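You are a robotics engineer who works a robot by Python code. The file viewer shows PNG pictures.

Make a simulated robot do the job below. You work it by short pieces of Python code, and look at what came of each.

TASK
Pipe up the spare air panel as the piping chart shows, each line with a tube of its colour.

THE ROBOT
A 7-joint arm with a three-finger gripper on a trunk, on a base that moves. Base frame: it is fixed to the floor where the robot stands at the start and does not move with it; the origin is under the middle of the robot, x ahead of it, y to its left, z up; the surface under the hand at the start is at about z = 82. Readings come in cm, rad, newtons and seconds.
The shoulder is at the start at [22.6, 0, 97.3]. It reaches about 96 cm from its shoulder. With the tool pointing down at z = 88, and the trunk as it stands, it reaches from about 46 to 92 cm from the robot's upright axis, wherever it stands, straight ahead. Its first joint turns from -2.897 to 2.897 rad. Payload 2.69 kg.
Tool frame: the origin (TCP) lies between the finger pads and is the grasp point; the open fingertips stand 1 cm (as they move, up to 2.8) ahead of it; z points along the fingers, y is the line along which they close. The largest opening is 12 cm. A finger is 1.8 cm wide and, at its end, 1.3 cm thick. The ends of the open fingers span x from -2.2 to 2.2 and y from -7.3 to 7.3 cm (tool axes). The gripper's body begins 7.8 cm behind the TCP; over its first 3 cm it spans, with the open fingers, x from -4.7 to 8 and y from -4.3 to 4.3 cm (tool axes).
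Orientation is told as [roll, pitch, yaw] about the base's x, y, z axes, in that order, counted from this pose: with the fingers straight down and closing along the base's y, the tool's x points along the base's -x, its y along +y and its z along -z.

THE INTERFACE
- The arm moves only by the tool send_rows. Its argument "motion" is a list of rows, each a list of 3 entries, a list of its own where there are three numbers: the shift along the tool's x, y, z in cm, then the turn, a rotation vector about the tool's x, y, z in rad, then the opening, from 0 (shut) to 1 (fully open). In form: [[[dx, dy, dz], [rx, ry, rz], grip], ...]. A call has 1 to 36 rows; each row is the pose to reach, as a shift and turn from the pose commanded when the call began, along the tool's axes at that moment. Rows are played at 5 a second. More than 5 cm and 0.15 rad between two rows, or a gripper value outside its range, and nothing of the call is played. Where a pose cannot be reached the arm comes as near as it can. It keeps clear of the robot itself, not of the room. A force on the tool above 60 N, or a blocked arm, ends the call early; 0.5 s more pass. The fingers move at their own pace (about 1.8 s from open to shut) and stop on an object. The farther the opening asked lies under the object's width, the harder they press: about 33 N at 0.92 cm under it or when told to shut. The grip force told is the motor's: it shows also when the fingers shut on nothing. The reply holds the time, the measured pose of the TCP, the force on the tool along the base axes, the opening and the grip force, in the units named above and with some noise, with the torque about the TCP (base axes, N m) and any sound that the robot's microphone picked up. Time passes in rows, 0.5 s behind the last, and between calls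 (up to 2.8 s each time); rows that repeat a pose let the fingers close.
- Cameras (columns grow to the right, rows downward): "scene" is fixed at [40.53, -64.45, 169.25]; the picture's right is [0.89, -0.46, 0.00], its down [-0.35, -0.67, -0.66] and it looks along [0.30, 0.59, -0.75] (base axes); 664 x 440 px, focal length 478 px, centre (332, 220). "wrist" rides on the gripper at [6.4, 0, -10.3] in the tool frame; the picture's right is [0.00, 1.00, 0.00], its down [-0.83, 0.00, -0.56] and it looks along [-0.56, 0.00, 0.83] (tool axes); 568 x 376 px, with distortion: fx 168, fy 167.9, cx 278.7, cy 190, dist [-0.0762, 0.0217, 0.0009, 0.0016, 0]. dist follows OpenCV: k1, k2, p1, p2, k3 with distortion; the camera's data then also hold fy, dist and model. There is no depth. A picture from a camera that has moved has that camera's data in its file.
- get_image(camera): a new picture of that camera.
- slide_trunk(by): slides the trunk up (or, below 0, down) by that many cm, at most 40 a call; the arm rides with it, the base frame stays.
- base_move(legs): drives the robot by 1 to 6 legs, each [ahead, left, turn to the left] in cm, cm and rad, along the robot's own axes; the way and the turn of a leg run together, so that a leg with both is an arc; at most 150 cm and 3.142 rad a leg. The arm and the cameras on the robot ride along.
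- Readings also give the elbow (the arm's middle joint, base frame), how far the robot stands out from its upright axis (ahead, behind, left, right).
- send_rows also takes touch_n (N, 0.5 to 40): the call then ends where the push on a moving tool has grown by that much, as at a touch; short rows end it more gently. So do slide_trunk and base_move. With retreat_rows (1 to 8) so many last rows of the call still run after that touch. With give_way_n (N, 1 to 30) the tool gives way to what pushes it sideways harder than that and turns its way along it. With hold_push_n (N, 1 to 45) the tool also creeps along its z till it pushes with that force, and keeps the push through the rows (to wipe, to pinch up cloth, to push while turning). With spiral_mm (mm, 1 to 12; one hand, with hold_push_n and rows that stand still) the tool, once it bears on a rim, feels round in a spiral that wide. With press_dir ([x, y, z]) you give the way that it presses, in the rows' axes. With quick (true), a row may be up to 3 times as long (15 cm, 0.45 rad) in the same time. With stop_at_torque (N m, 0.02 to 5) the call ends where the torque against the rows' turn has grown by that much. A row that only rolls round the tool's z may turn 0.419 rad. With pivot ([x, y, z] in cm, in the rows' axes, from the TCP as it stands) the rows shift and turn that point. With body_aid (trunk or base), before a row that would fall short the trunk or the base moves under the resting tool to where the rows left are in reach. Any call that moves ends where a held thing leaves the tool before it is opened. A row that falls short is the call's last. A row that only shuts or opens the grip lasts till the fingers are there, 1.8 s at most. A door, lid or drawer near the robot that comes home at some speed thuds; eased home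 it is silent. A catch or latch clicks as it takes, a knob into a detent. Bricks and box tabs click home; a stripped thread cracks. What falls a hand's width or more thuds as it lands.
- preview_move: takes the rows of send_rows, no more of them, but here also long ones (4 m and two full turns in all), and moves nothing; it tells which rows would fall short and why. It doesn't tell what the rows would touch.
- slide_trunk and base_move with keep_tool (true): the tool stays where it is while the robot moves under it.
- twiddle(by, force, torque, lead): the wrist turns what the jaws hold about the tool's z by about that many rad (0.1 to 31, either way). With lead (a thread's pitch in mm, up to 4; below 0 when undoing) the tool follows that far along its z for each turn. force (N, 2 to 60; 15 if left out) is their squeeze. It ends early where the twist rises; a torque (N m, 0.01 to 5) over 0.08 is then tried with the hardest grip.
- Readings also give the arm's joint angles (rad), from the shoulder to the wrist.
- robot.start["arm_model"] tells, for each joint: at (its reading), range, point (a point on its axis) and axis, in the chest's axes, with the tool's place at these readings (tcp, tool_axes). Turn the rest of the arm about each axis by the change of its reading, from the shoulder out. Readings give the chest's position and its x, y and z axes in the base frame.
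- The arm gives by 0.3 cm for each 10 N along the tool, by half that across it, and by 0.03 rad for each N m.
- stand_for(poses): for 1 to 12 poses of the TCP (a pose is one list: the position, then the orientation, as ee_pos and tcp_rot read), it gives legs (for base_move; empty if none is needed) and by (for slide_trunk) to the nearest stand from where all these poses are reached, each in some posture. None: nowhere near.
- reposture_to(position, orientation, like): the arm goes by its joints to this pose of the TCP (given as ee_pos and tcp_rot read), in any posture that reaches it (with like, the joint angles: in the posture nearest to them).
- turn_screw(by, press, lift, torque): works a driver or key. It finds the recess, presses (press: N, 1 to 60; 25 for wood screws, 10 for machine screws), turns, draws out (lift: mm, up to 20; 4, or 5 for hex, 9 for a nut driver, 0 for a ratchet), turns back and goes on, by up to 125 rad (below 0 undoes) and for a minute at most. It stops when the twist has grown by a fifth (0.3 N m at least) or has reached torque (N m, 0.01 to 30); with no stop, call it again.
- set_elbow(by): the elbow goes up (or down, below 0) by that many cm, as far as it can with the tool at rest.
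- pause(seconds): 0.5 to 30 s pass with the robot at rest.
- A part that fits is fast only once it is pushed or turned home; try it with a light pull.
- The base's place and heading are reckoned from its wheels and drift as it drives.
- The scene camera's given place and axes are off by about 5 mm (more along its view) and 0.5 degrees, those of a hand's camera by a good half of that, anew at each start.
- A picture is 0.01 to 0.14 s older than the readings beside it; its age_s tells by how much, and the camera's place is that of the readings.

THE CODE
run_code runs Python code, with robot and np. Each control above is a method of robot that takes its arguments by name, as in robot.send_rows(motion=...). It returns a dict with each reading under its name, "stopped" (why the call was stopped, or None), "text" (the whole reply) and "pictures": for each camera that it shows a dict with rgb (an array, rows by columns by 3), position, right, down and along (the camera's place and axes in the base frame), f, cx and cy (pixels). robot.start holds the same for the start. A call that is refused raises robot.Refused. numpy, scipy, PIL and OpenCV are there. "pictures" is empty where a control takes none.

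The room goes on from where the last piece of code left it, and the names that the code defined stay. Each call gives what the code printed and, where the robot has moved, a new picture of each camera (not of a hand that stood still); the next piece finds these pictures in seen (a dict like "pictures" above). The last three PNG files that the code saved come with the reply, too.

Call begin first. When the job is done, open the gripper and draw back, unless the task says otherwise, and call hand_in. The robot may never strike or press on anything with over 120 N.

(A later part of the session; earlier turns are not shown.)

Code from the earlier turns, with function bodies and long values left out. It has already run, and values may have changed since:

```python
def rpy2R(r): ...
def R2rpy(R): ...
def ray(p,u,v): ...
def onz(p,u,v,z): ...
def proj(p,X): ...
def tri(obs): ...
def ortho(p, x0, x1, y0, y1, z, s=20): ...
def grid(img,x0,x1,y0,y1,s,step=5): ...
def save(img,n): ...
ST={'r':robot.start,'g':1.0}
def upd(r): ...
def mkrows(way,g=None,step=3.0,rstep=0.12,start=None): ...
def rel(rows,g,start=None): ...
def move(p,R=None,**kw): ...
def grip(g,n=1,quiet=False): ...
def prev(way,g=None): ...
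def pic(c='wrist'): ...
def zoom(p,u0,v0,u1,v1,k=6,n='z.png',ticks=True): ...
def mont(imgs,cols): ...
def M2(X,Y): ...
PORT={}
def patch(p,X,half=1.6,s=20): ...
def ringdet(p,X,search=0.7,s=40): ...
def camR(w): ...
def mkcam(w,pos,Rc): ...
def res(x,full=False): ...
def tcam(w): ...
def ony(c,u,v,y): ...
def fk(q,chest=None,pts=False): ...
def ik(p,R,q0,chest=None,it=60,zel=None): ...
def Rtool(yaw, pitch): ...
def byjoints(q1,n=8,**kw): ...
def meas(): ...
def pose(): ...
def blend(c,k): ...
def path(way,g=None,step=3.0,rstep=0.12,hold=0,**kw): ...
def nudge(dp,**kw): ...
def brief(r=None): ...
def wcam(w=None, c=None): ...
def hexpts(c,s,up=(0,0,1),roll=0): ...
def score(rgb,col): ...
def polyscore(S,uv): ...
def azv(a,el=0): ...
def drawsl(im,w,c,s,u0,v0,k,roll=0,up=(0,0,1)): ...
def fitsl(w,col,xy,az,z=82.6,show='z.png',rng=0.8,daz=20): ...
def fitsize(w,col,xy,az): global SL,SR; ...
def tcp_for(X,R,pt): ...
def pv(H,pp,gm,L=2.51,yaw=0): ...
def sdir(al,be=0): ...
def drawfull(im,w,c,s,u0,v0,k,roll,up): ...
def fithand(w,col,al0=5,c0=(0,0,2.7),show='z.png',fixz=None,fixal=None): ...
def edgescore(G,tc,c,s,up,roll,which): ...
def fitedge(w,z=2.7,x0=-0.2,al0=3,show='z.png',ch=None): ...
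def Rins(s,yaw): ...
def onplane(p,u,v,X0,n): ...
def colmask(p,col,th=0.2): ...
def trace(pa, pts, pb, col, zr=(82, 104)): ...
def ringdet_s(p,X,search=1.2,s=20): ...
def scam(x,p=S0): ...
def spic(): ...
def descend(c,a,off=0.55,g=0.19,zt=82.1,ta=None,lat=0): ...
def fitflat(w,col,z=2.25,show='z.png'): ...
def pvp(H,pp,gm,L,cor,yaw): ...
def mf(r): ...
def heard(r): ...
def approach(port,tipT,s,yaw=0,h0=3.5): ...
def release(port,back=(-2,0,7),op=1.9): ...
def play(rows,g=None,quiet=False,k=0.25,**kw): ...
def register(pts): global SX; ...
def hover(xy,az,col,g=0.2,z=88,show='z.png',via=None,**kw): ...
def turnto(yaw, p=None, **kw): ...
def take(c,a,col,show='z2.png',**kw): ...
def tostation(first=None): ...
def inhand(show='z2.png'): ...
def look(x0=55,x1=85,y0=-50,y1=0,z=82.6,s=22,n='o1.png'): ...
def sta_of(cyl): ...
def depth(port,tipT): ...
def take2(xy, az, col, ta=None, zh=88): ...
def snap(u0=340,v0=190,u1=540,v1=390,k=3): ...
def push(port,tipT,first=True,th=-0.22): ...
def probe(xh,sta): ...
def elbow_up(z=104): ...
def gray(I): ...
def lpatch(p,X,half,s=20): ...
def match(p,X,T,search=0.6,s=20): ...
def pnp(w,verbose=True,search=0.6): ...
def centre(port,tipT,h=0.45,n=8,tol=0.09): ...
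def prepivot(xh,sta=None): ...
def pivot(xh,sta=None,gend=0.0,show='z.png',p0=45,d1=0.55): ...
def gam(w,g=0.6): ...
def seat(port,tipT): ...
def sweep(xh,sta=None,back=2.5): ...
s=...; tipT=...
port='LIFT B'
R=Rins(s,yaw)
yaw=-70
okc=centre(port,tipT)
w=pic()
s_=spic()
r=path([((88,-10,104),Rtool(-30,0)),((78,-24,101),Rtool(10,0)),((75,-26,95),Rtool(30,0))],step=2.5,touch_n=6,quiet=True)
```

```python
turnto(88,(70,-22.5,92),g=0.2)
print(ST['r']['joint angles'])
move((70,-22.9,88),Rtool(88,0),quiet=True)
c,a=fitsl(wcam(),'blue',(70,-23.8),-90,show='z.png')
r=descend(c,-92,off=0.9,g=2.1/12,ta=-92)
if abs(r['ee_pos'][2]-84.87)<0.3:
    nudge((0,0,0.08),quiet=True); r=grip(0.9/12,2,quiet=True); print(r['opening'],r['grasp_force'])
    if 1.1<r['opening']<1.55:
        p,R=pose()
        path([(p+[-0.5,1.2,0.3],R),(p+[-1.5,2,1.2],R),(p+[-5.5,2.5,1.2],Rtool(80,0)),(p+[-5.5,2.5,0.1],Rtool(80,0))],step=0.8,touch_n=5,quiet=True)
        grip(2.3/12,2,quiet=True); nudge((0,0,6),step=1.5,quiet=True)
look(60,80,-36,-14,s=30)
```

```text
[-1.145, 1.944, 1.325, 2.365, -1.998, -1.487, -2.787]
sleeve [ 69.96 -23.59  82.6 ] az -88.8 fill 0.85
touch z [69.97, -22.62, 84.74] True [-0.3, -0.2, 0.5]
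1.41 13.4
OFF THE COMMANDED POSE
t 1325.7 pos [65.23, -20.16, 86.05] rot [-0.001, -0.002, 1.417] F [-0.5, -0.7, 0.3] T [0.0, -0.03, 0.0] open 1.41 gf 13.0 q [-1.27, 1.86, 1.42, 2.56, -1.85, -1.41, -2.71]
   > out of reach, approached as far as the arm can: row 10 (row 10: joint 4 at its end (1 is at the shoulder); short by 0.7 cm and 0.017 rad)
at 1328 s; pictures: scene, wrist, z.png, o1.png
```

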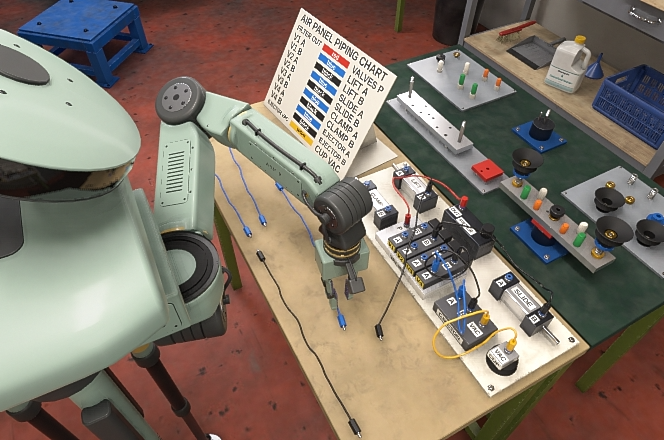

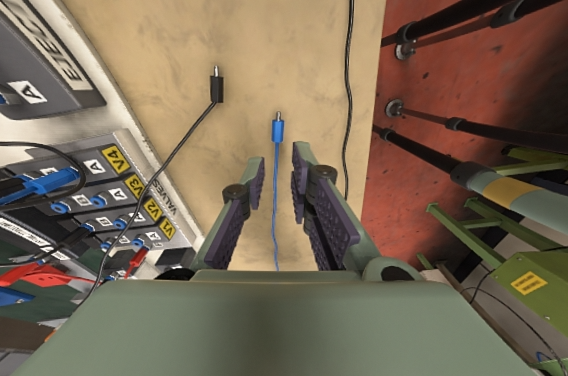

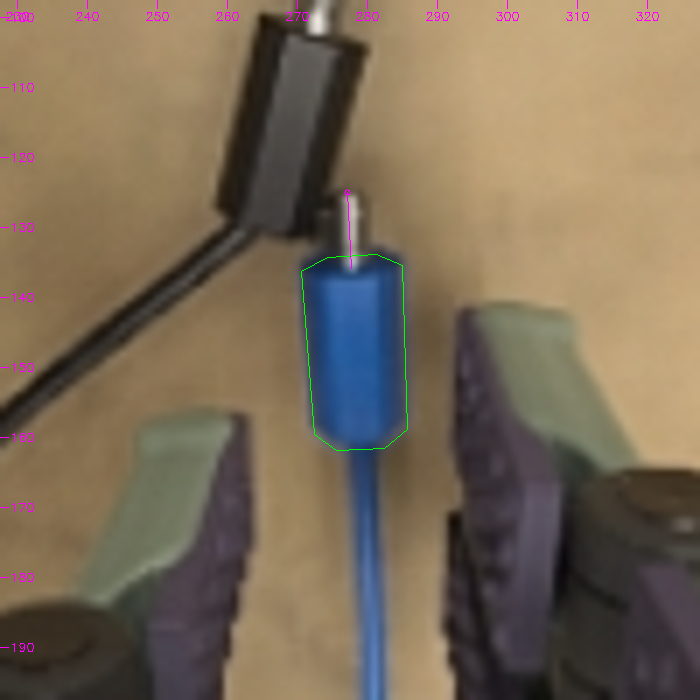

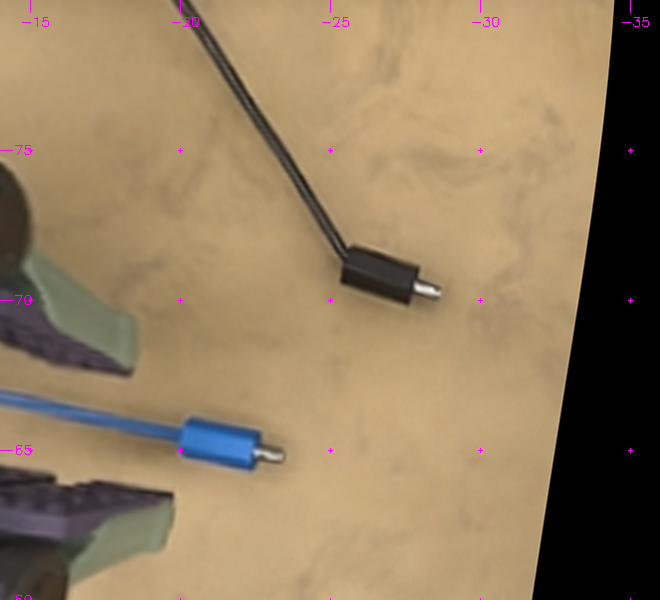

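```python
ST['c']=meas()
xh=take2((70.8,-26.65),-105,'black'); print(xh); print(brief())
```

```text
sleeve [ 70.81 -26.44  82.6 ] az -107.2 fill 0.84
touch z [70.85, -25.88, 84.86] True [0.6, -0.1, 0.4]
opening 1.39 19.0
in hand x 0.65 score 504
in hand x 0.73 score 497
0.7300000000000009
t 1336.5 pos [70.93, -25.93, 86.98] rot [0.002, 0.003, 1.269] F [-0.3, -0.7, -0.1] T [0.03, 0.02, 0.01] open 1.39 gf 18.8 q [-1.0, 1.83, 1.45, 2.36, -1.84, -1.47, -2.64]
None
at 1336 s; pictures: scene, wrist, z.png, z2.png
```

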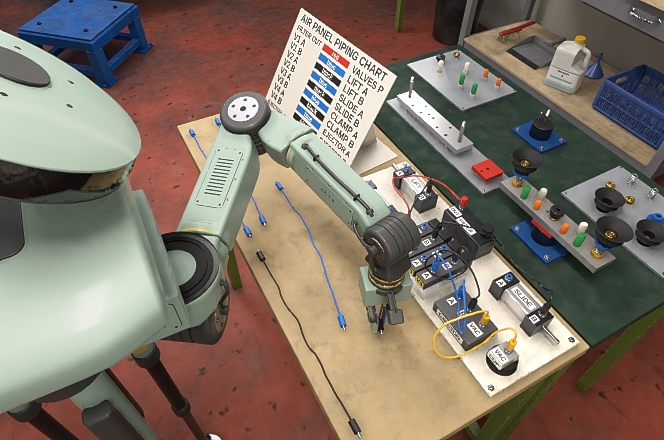

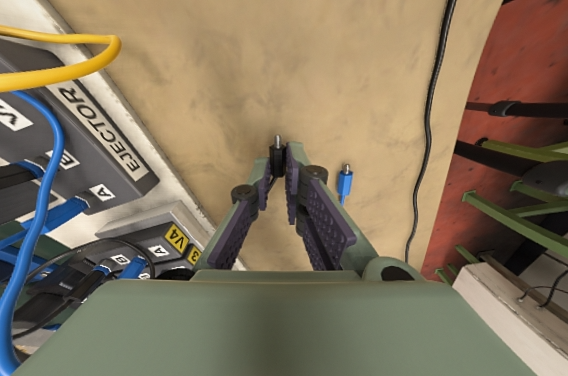

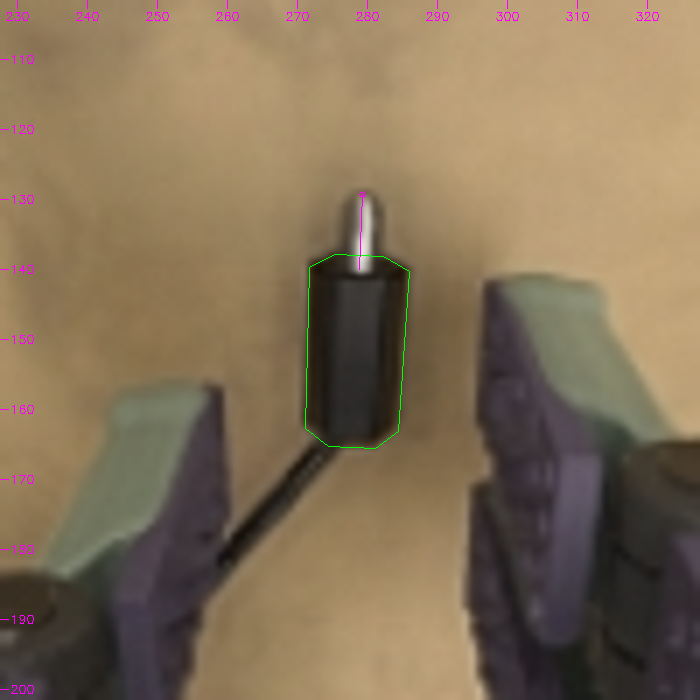

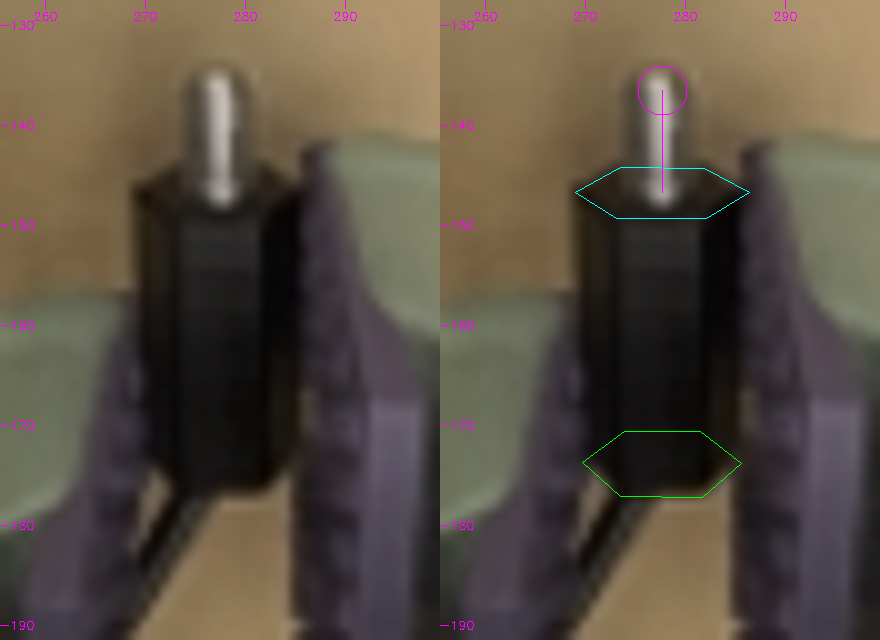

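```python
def regrip(col,d):
    p,R=pose(); t=np.degrees(np.arctan2(R[1,0],R[0,0]))
    nudge((0,0,-1.9),step=0.7,quiet=True); r=nudge((0,0,-0.7),step=0.1,touch_n=3,quiet=2)
    grip(2.0/12,2,quiet=True); nudge(d*azv(t)+[0,0,0.15],step=0.1,quiet=True)
    r=nudge((0,0,-0.6),step=0.1,touch_n=3,quiet=2); print(r['ee_pos']); nudge((0,0,0.03),quiet=True)
    r=grip(0.7/12,2,quiet=True); print('opening',r['opening'],r['grasp_force'])
    nudge((0,0,0.15),quiet=True); fitflat(wcam(),col,show='z2.png'); nudge((0,0,2),step=0.7,quiet=True)
    return fitflat(wcam(),col,show='z2.png')
xh=regrip('black',0.17)
```

```text
[70.92, -26.01, 84.78]
opening 1.4 22.3
in hand x 0.59 score 504
in hand x 0.62 score 493
at 1345 s; pictures: scene, wrist, z2.png
```

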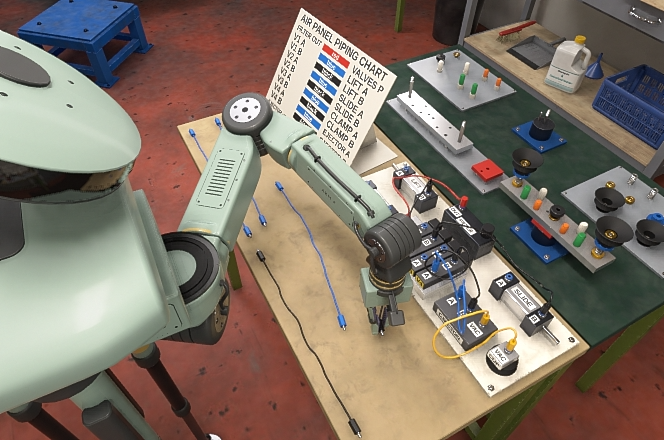

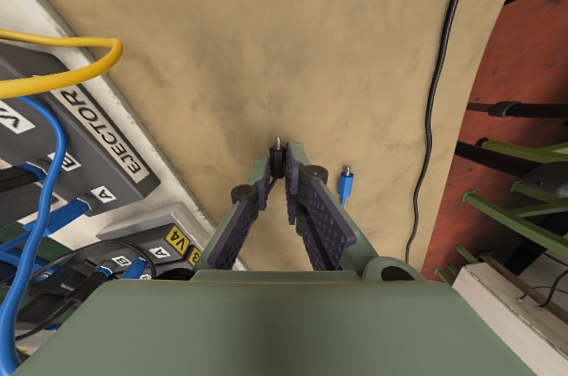

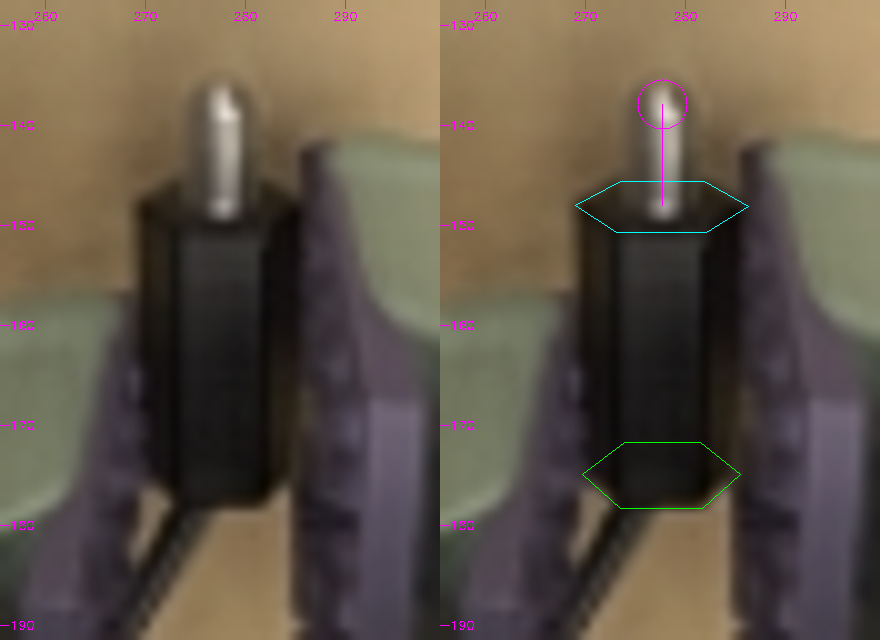

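```python
xh=0.6
r=path([((73,-23,96),Rtool(70,0)),((78,-16,108),Rtool(40,0)),((85,-8,112),Rtool(10,0)),((87,1,106),Rtool(0,25)),((89.5,2,98),Rtool(0,45))],step=2.5,touch_n=8,quiet=True); print(r['stopped'],r['elbow'])
s_=spic(); zoom(s_,330,110,580,350,4,'z3.png')
```

```text
None [43.51, 16.99, 98.67]
at 1367 s; pictures: scene, wrist, z3.png
```

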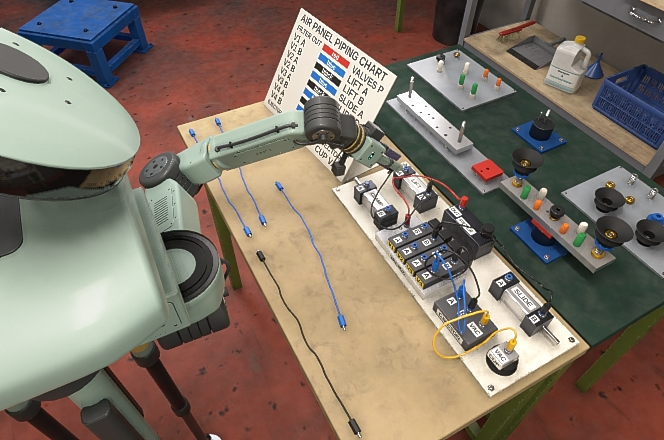

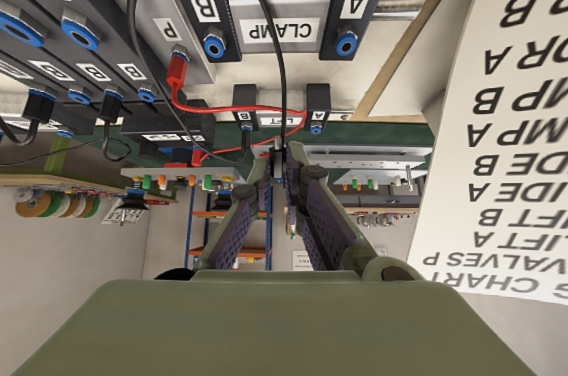

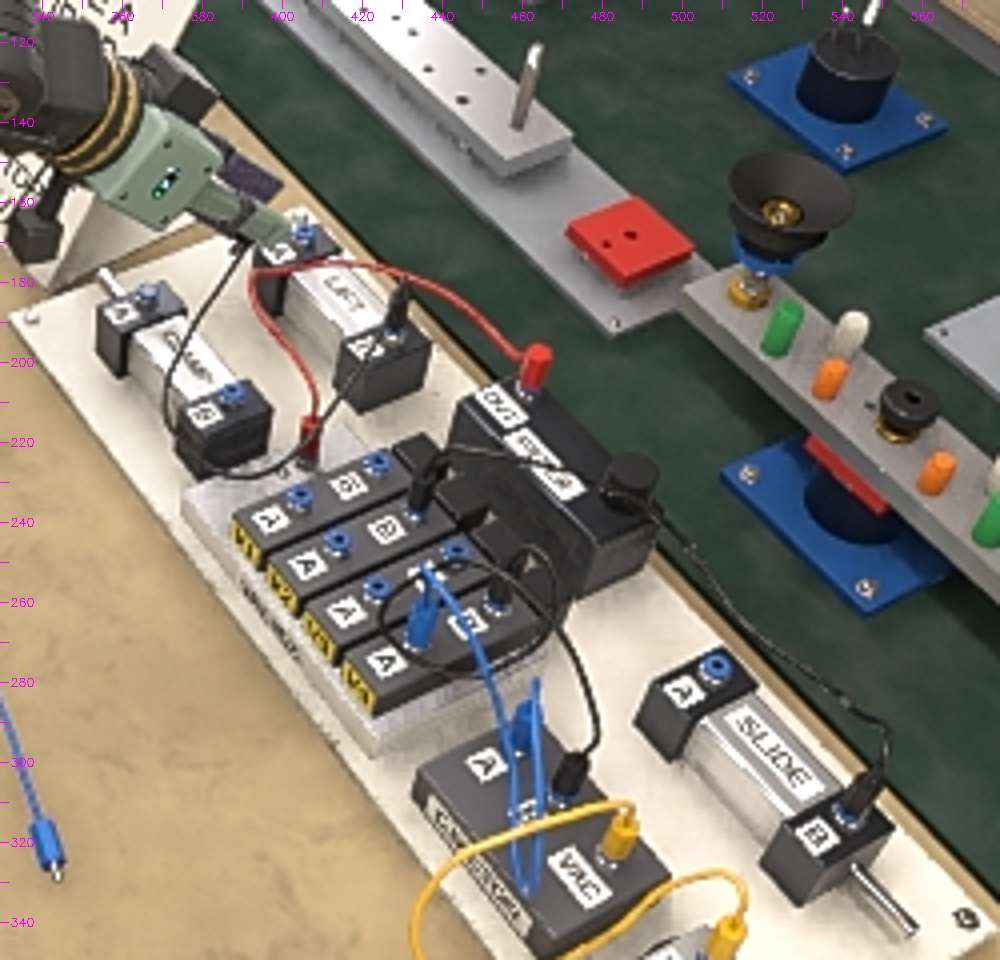

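```python
r=path([((88,0,106),Rtool(0,20)),((88,-10,109),Rtool(0,0)),((95,-26,107),Rtool(0,0))],step=2.5,touch_n=8,quiet=True); print(r['stopped'])
w=wcam(); s_=spic(); zoom(w,284,180,568,376,4,'z.png'); zoom(s_,380,80,664,300,4,'z3.png')
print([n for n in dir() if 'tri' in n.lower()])
```

```text
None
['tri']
at 1382 s; pictures: scene, wrist, z.png, z3.png
```

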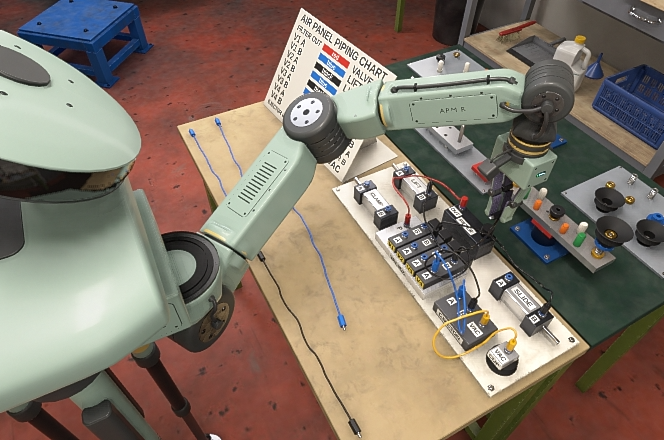

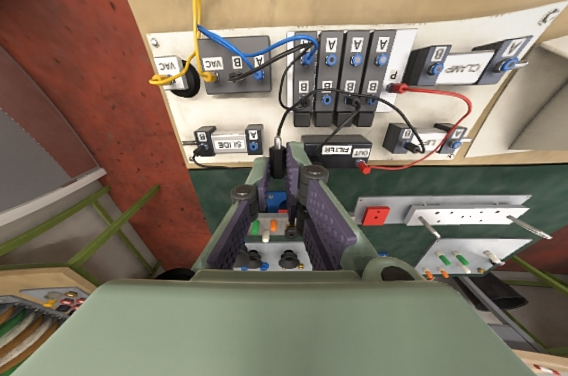

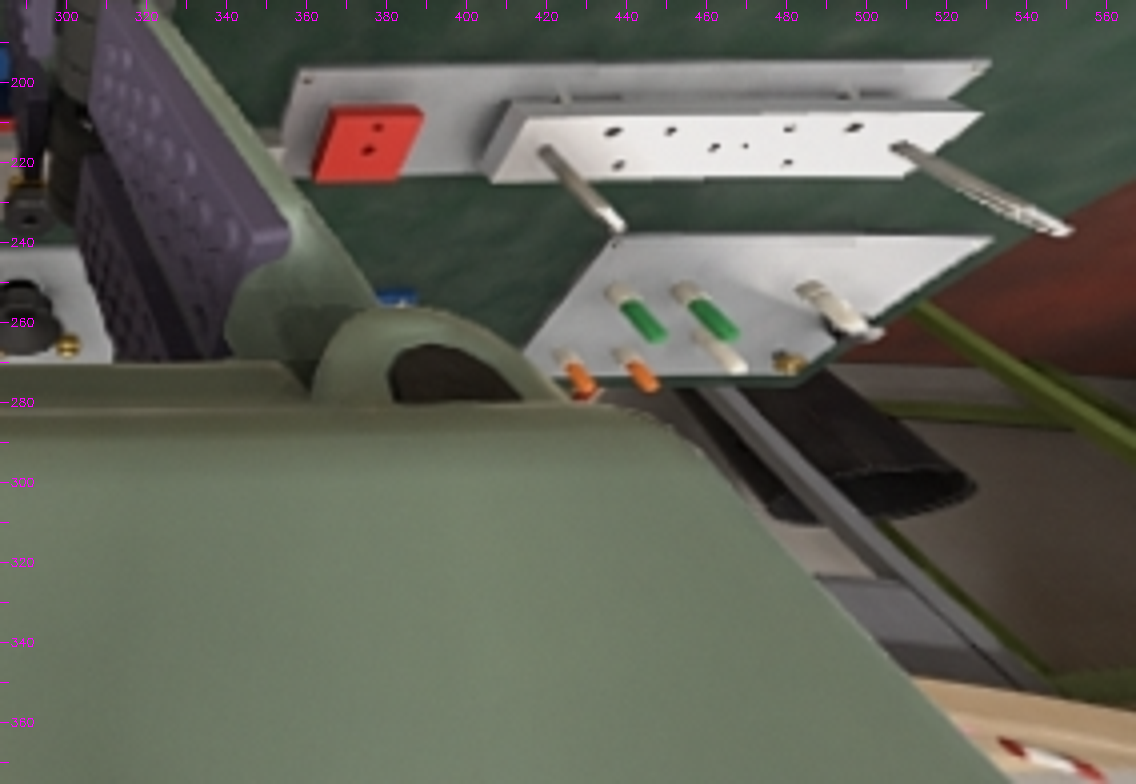

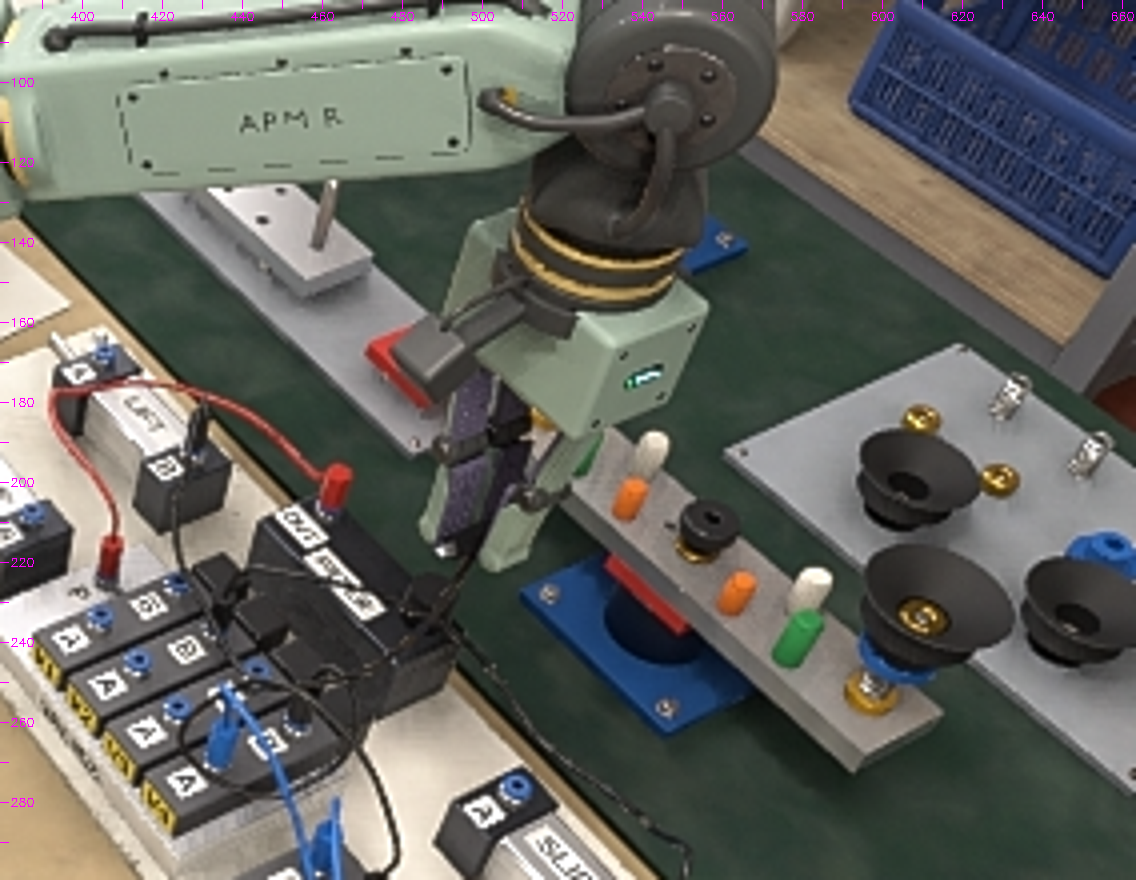

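```python
try:
    print(tri([(w,(420,217)),(s_,(459,141))]))
except Exception as e: print(e)
r=path([((100,-32,104),Rtool(10,0)),((105,-24,104),Rtool(20,0)),((106,-12,105),Rtool(0,0))],step=2,touch_n=6,quiet=True); print(r['stopped'],r['ee_pos'],r['joint angles'])
s_=spic(); zoom(s_,350,80,600,300,4,'z3.png')
```

```text
not enough values to unpack (expected 3, got 2)
None [105.86, -12.06, 104.79] [-0.328, 1.92, 1.522, 0.419, -1.682, -1.902, -0.127]
at 1394 s; pictures: scene, wrist, z3.png
```

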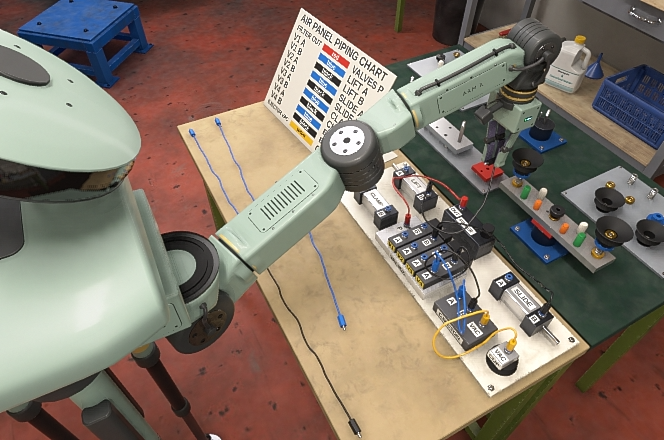

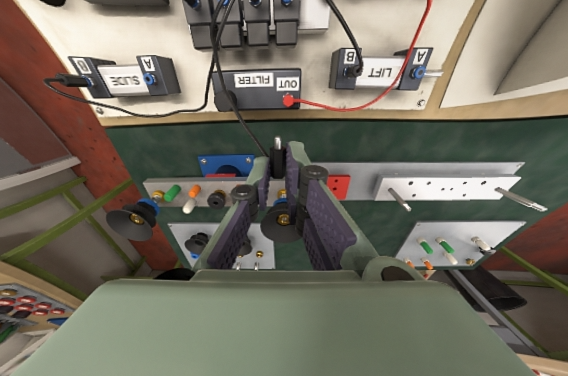

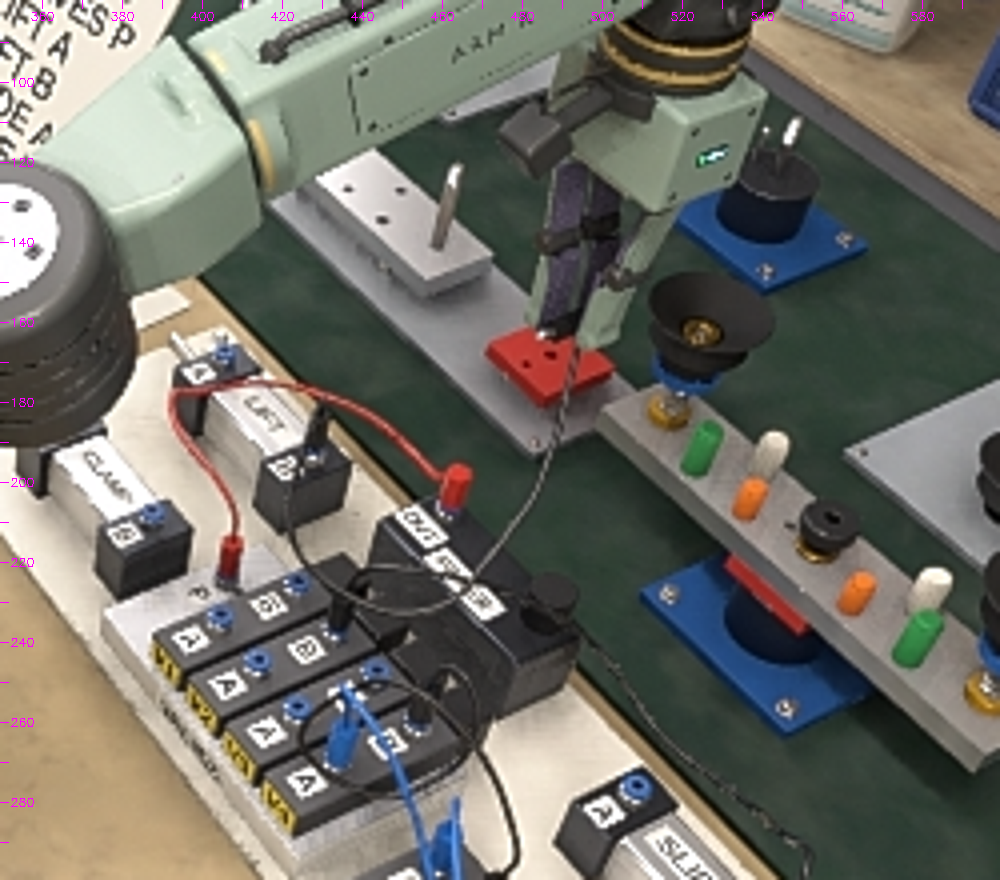

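```python
r=path([((103,-3,102),Rtool(0,5)),((99,3,100),Rtool(0,20)),((93,3,98.5),Rtool(0,38)),((89.5,2,98),Rtool(0,45))],step=1.5,touch_n=6,quiet=True); print(r['stopped'],r['ee_pos'],r['elbow'])
s_=spic(); zoom(s_,330,110,530,300,5,'z3.png')
```

```text
None [89.57, 2.16, 97.98] [41.0, 17.46, 107.1]
at 1406 s; pictures: scene, wrist, z3.png
```

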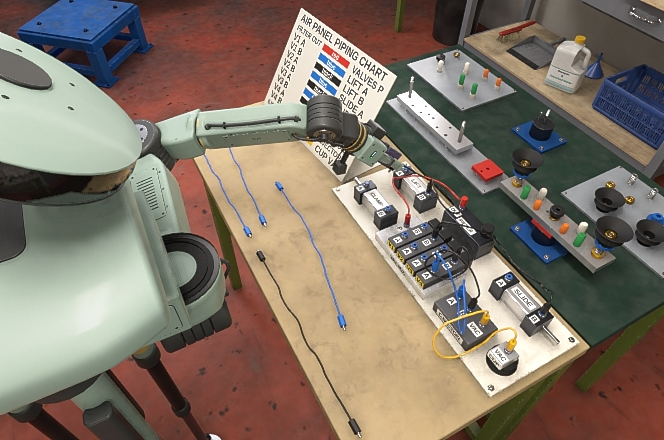

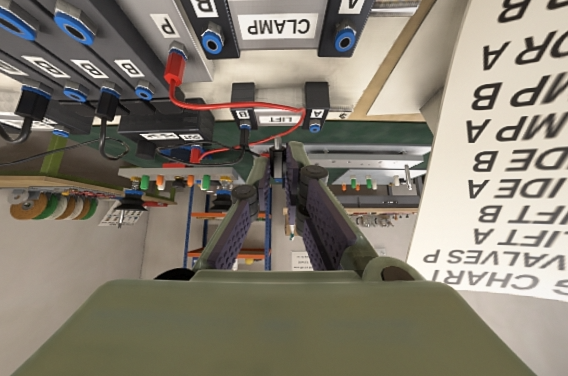

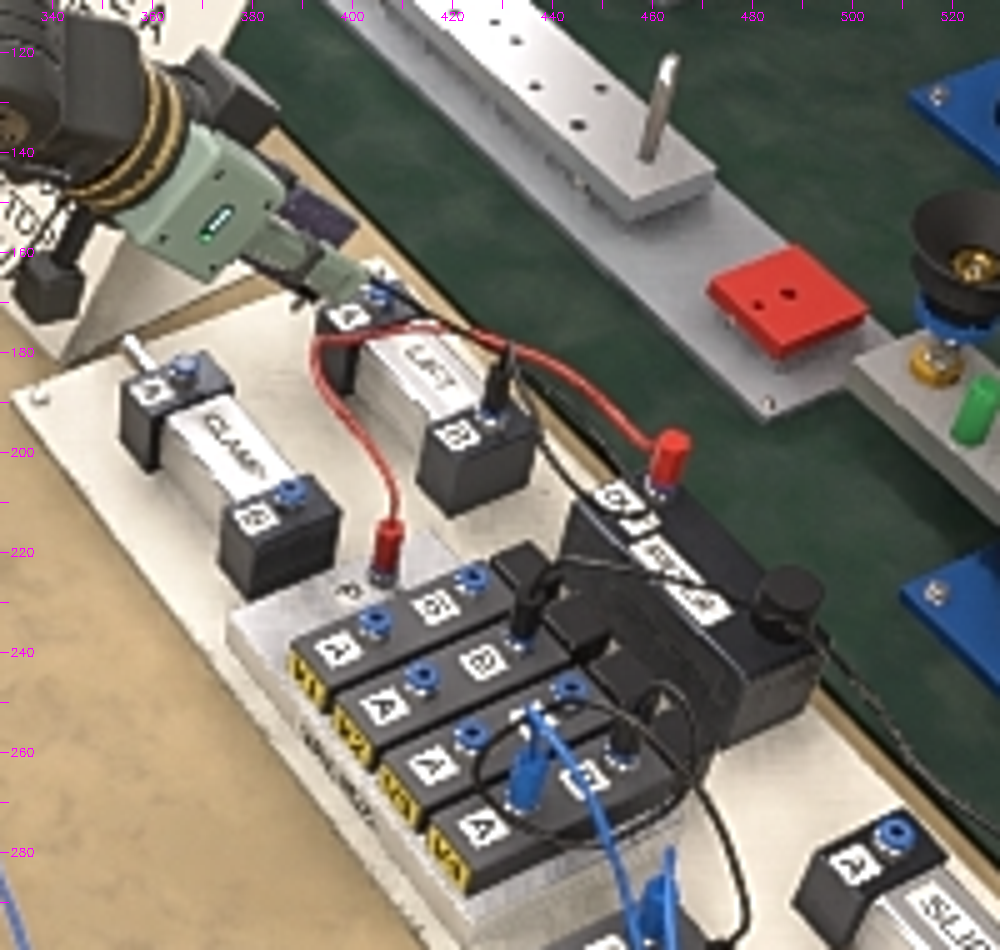

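```python
print(sweep(xh))
s_=spic(); zoom(s_,350,140,490,260,6,'z3.png')
w=pic(); zoom(w,180,60,380,260,4,'z.png')
```

```text
True
at 1414 s; pictures: scene, wrist, z3.png, z.png
```

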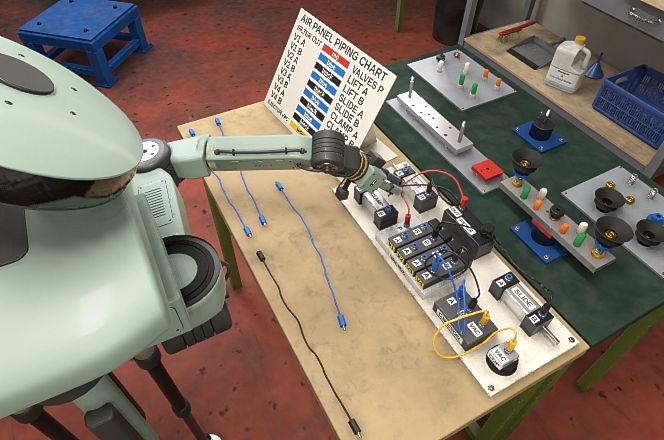

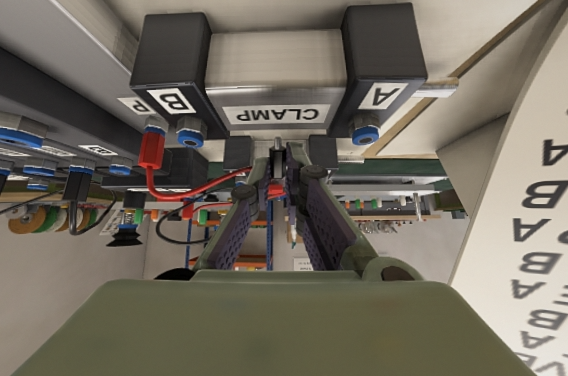

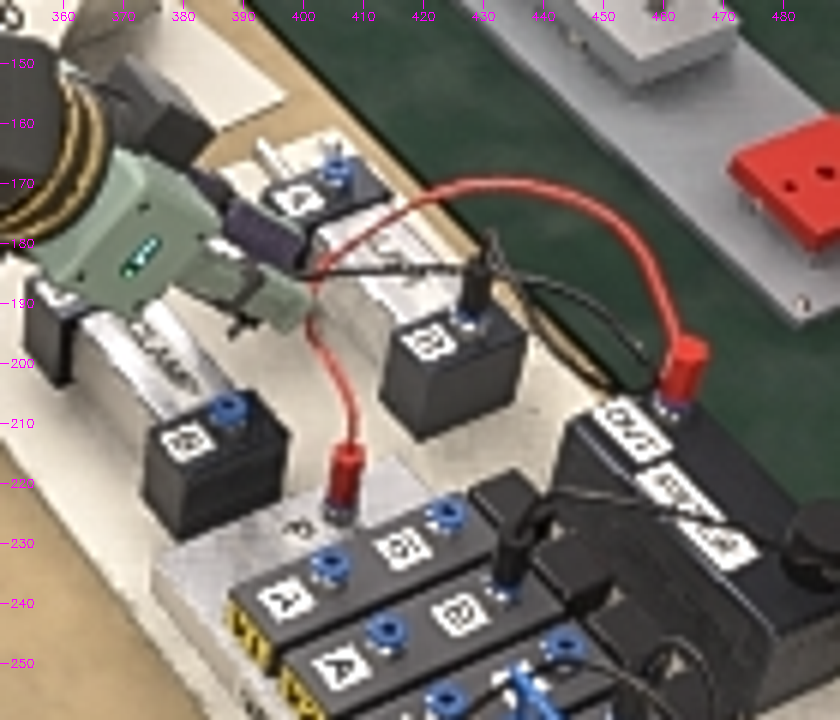

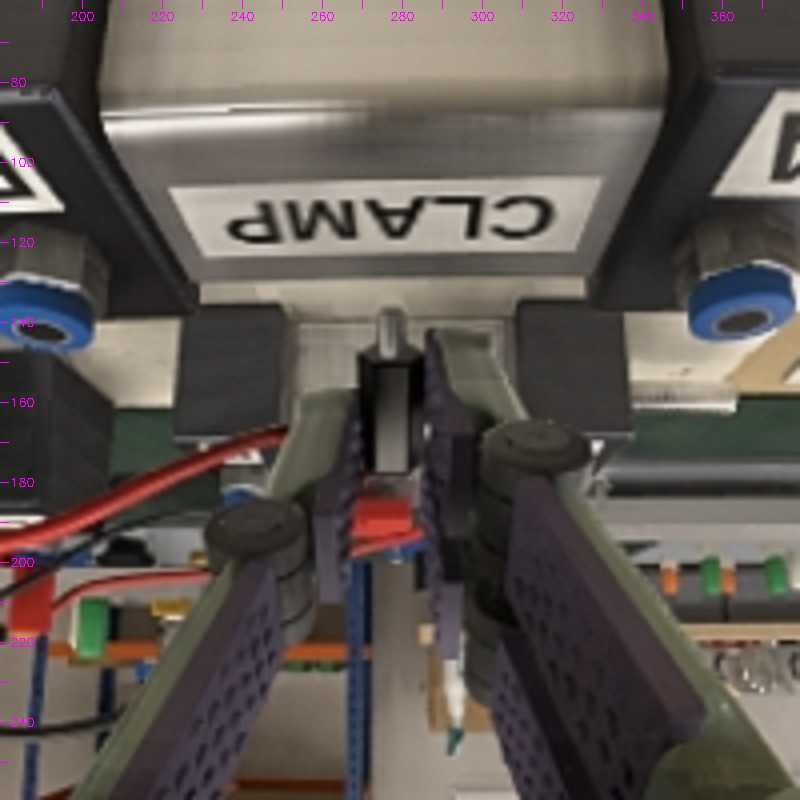

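```python
ok=pivot(xh,low=True); print(ok)
if ok:
    grip(0,2); move((88.5,1,99),Rtool(0,0),step=1.5,touch_n=5,quiet=True); tipT,s=inhand(); print(tipT,s,ST['r']['opening'])
s_=spic(); zoom(s_,350,120,530,280,5,'z3.png')
```

```text
pv [89.96, 1.85, 90.21] [8.71 0.   0.43] 1.4 20.0 elbow z 108.32
  pv [90.62, 1.94, 90.23] [ 5.99  0.2  -1.34] 1.23 15.2 elbow z 110.79
  pv [89.71, 1.94, 90.85] [5.73 0.71 0.  ] 1.23 14.9 elbow z 111.01
  pv [89.03, 1.87, 90.88] [ 4.58  0.68 -0.11] 1.23 14.3 elbow z 111.52
True
t 1429.5 pos [89.58, 2.08, 92.58] rot [-0.005, -0.003, -0.001] F [-0.5, 0.3, 0.3] T [0.01, -0.02, 0.0] open 1.23 gf 32.4 q [-1.19, 1.82, 1.48, 1.55, -1.82, -1.66, -0.39]
   > mean force: [-0.09, 0.27, -0.1]
hand c [ 0.13 -0.04  2.45] al -5.2 tip [-0.07 -0.04  4.64] score 467.7
[-0.07403427 -0.04244962  4.6409022 ] [-0.09084946  0.          0.99586464] 1.23
at 1433 s; pictures: scene, wrist, z.png, z2.png, z3.png
```

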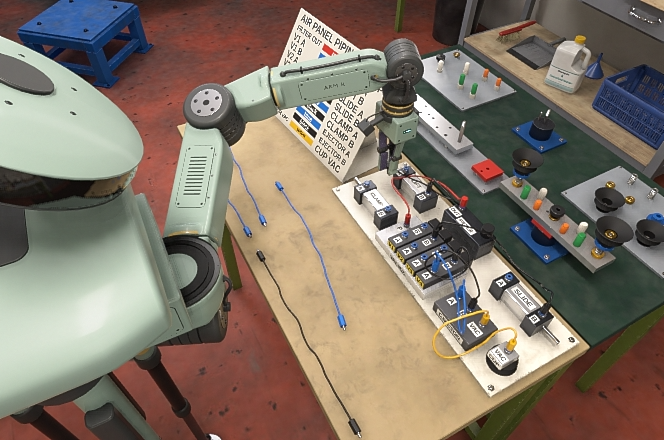

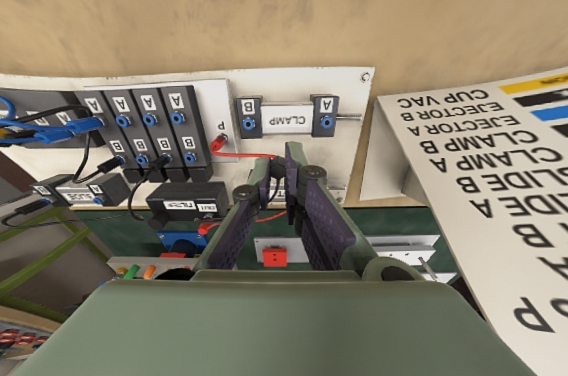

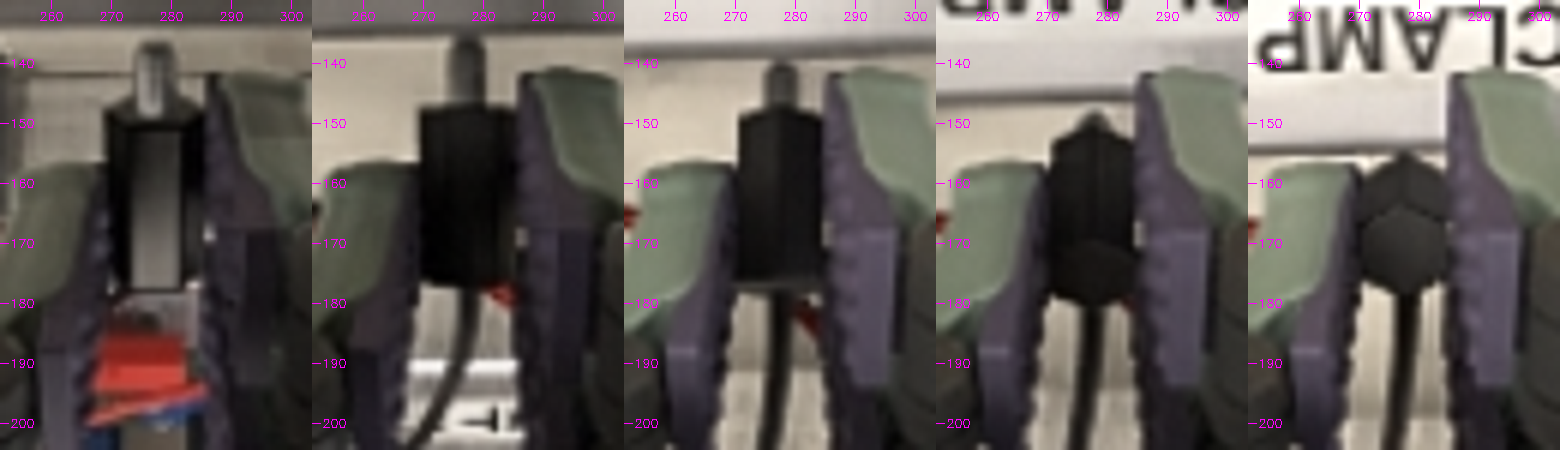

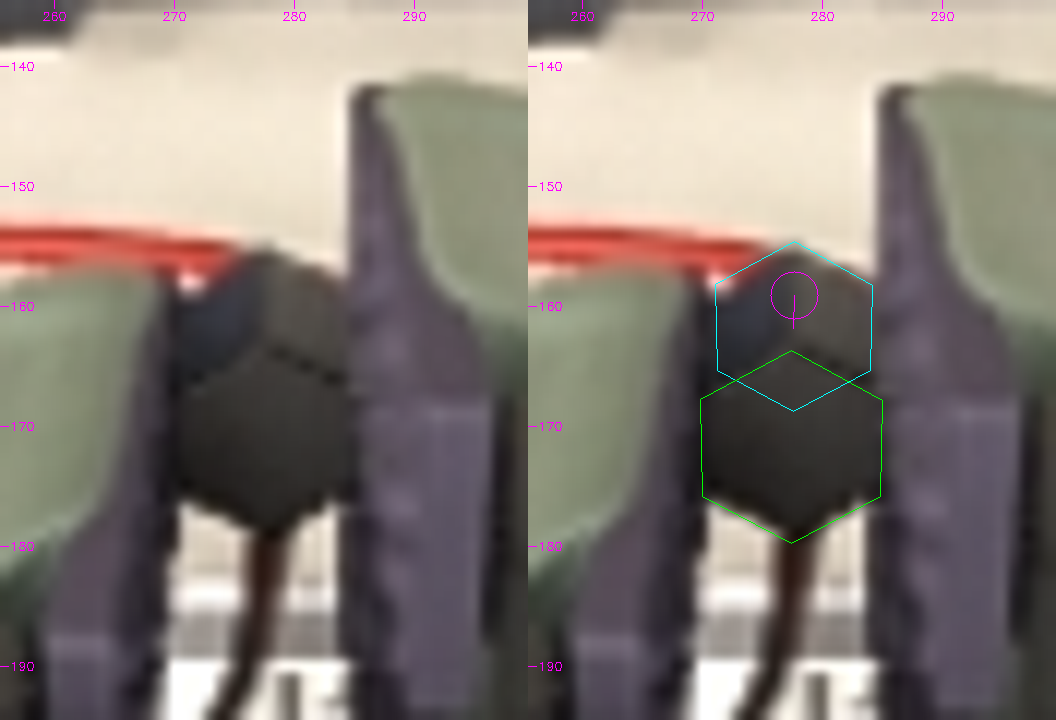

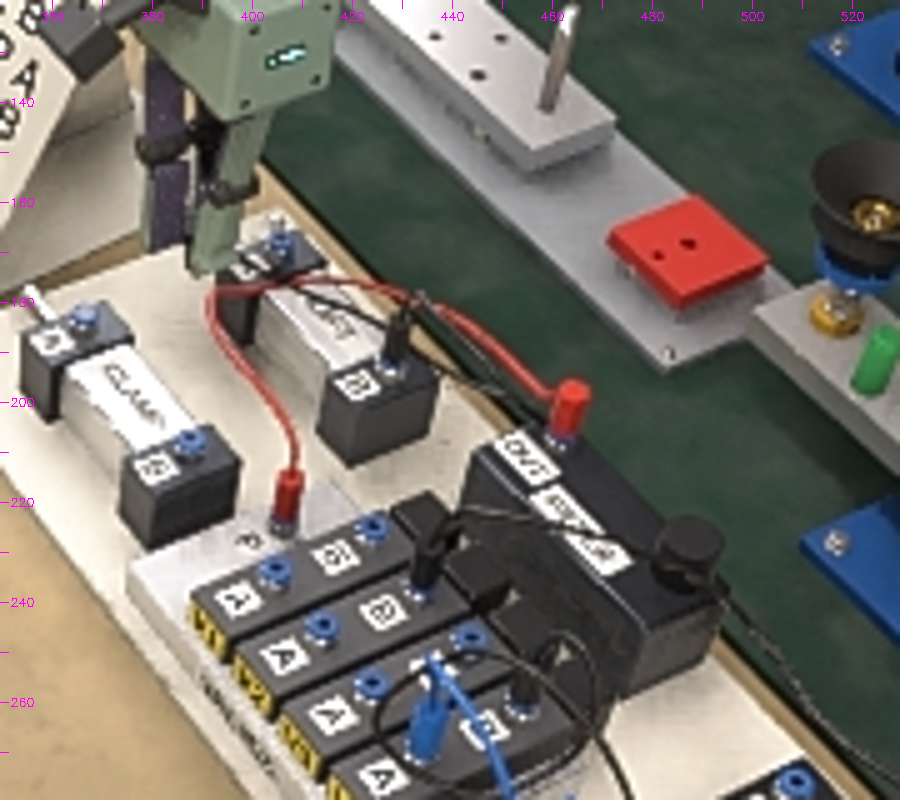

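```python
port='V1 B'
R=Rins(s,0)
r=path([((96,0,103),R),((98,-8,104),R),((95,-12,101),R),(tcp_for(PORT[port]+[0,0,4],R,tipT),R)],step=1.5,touch_n=5,quiet=True); print(r['stopped'],r['ft_force'])
s_=spic(); zoom(s_,350,120,530,280,5,'z3.png')
w=pic(); zoom(w,180,60,400,260,4,'z.png')
```

```text
None [-0.6, 0.0, -0.8]
at 1444 s; pictures: scene, wrist, z3.png, z.png
```

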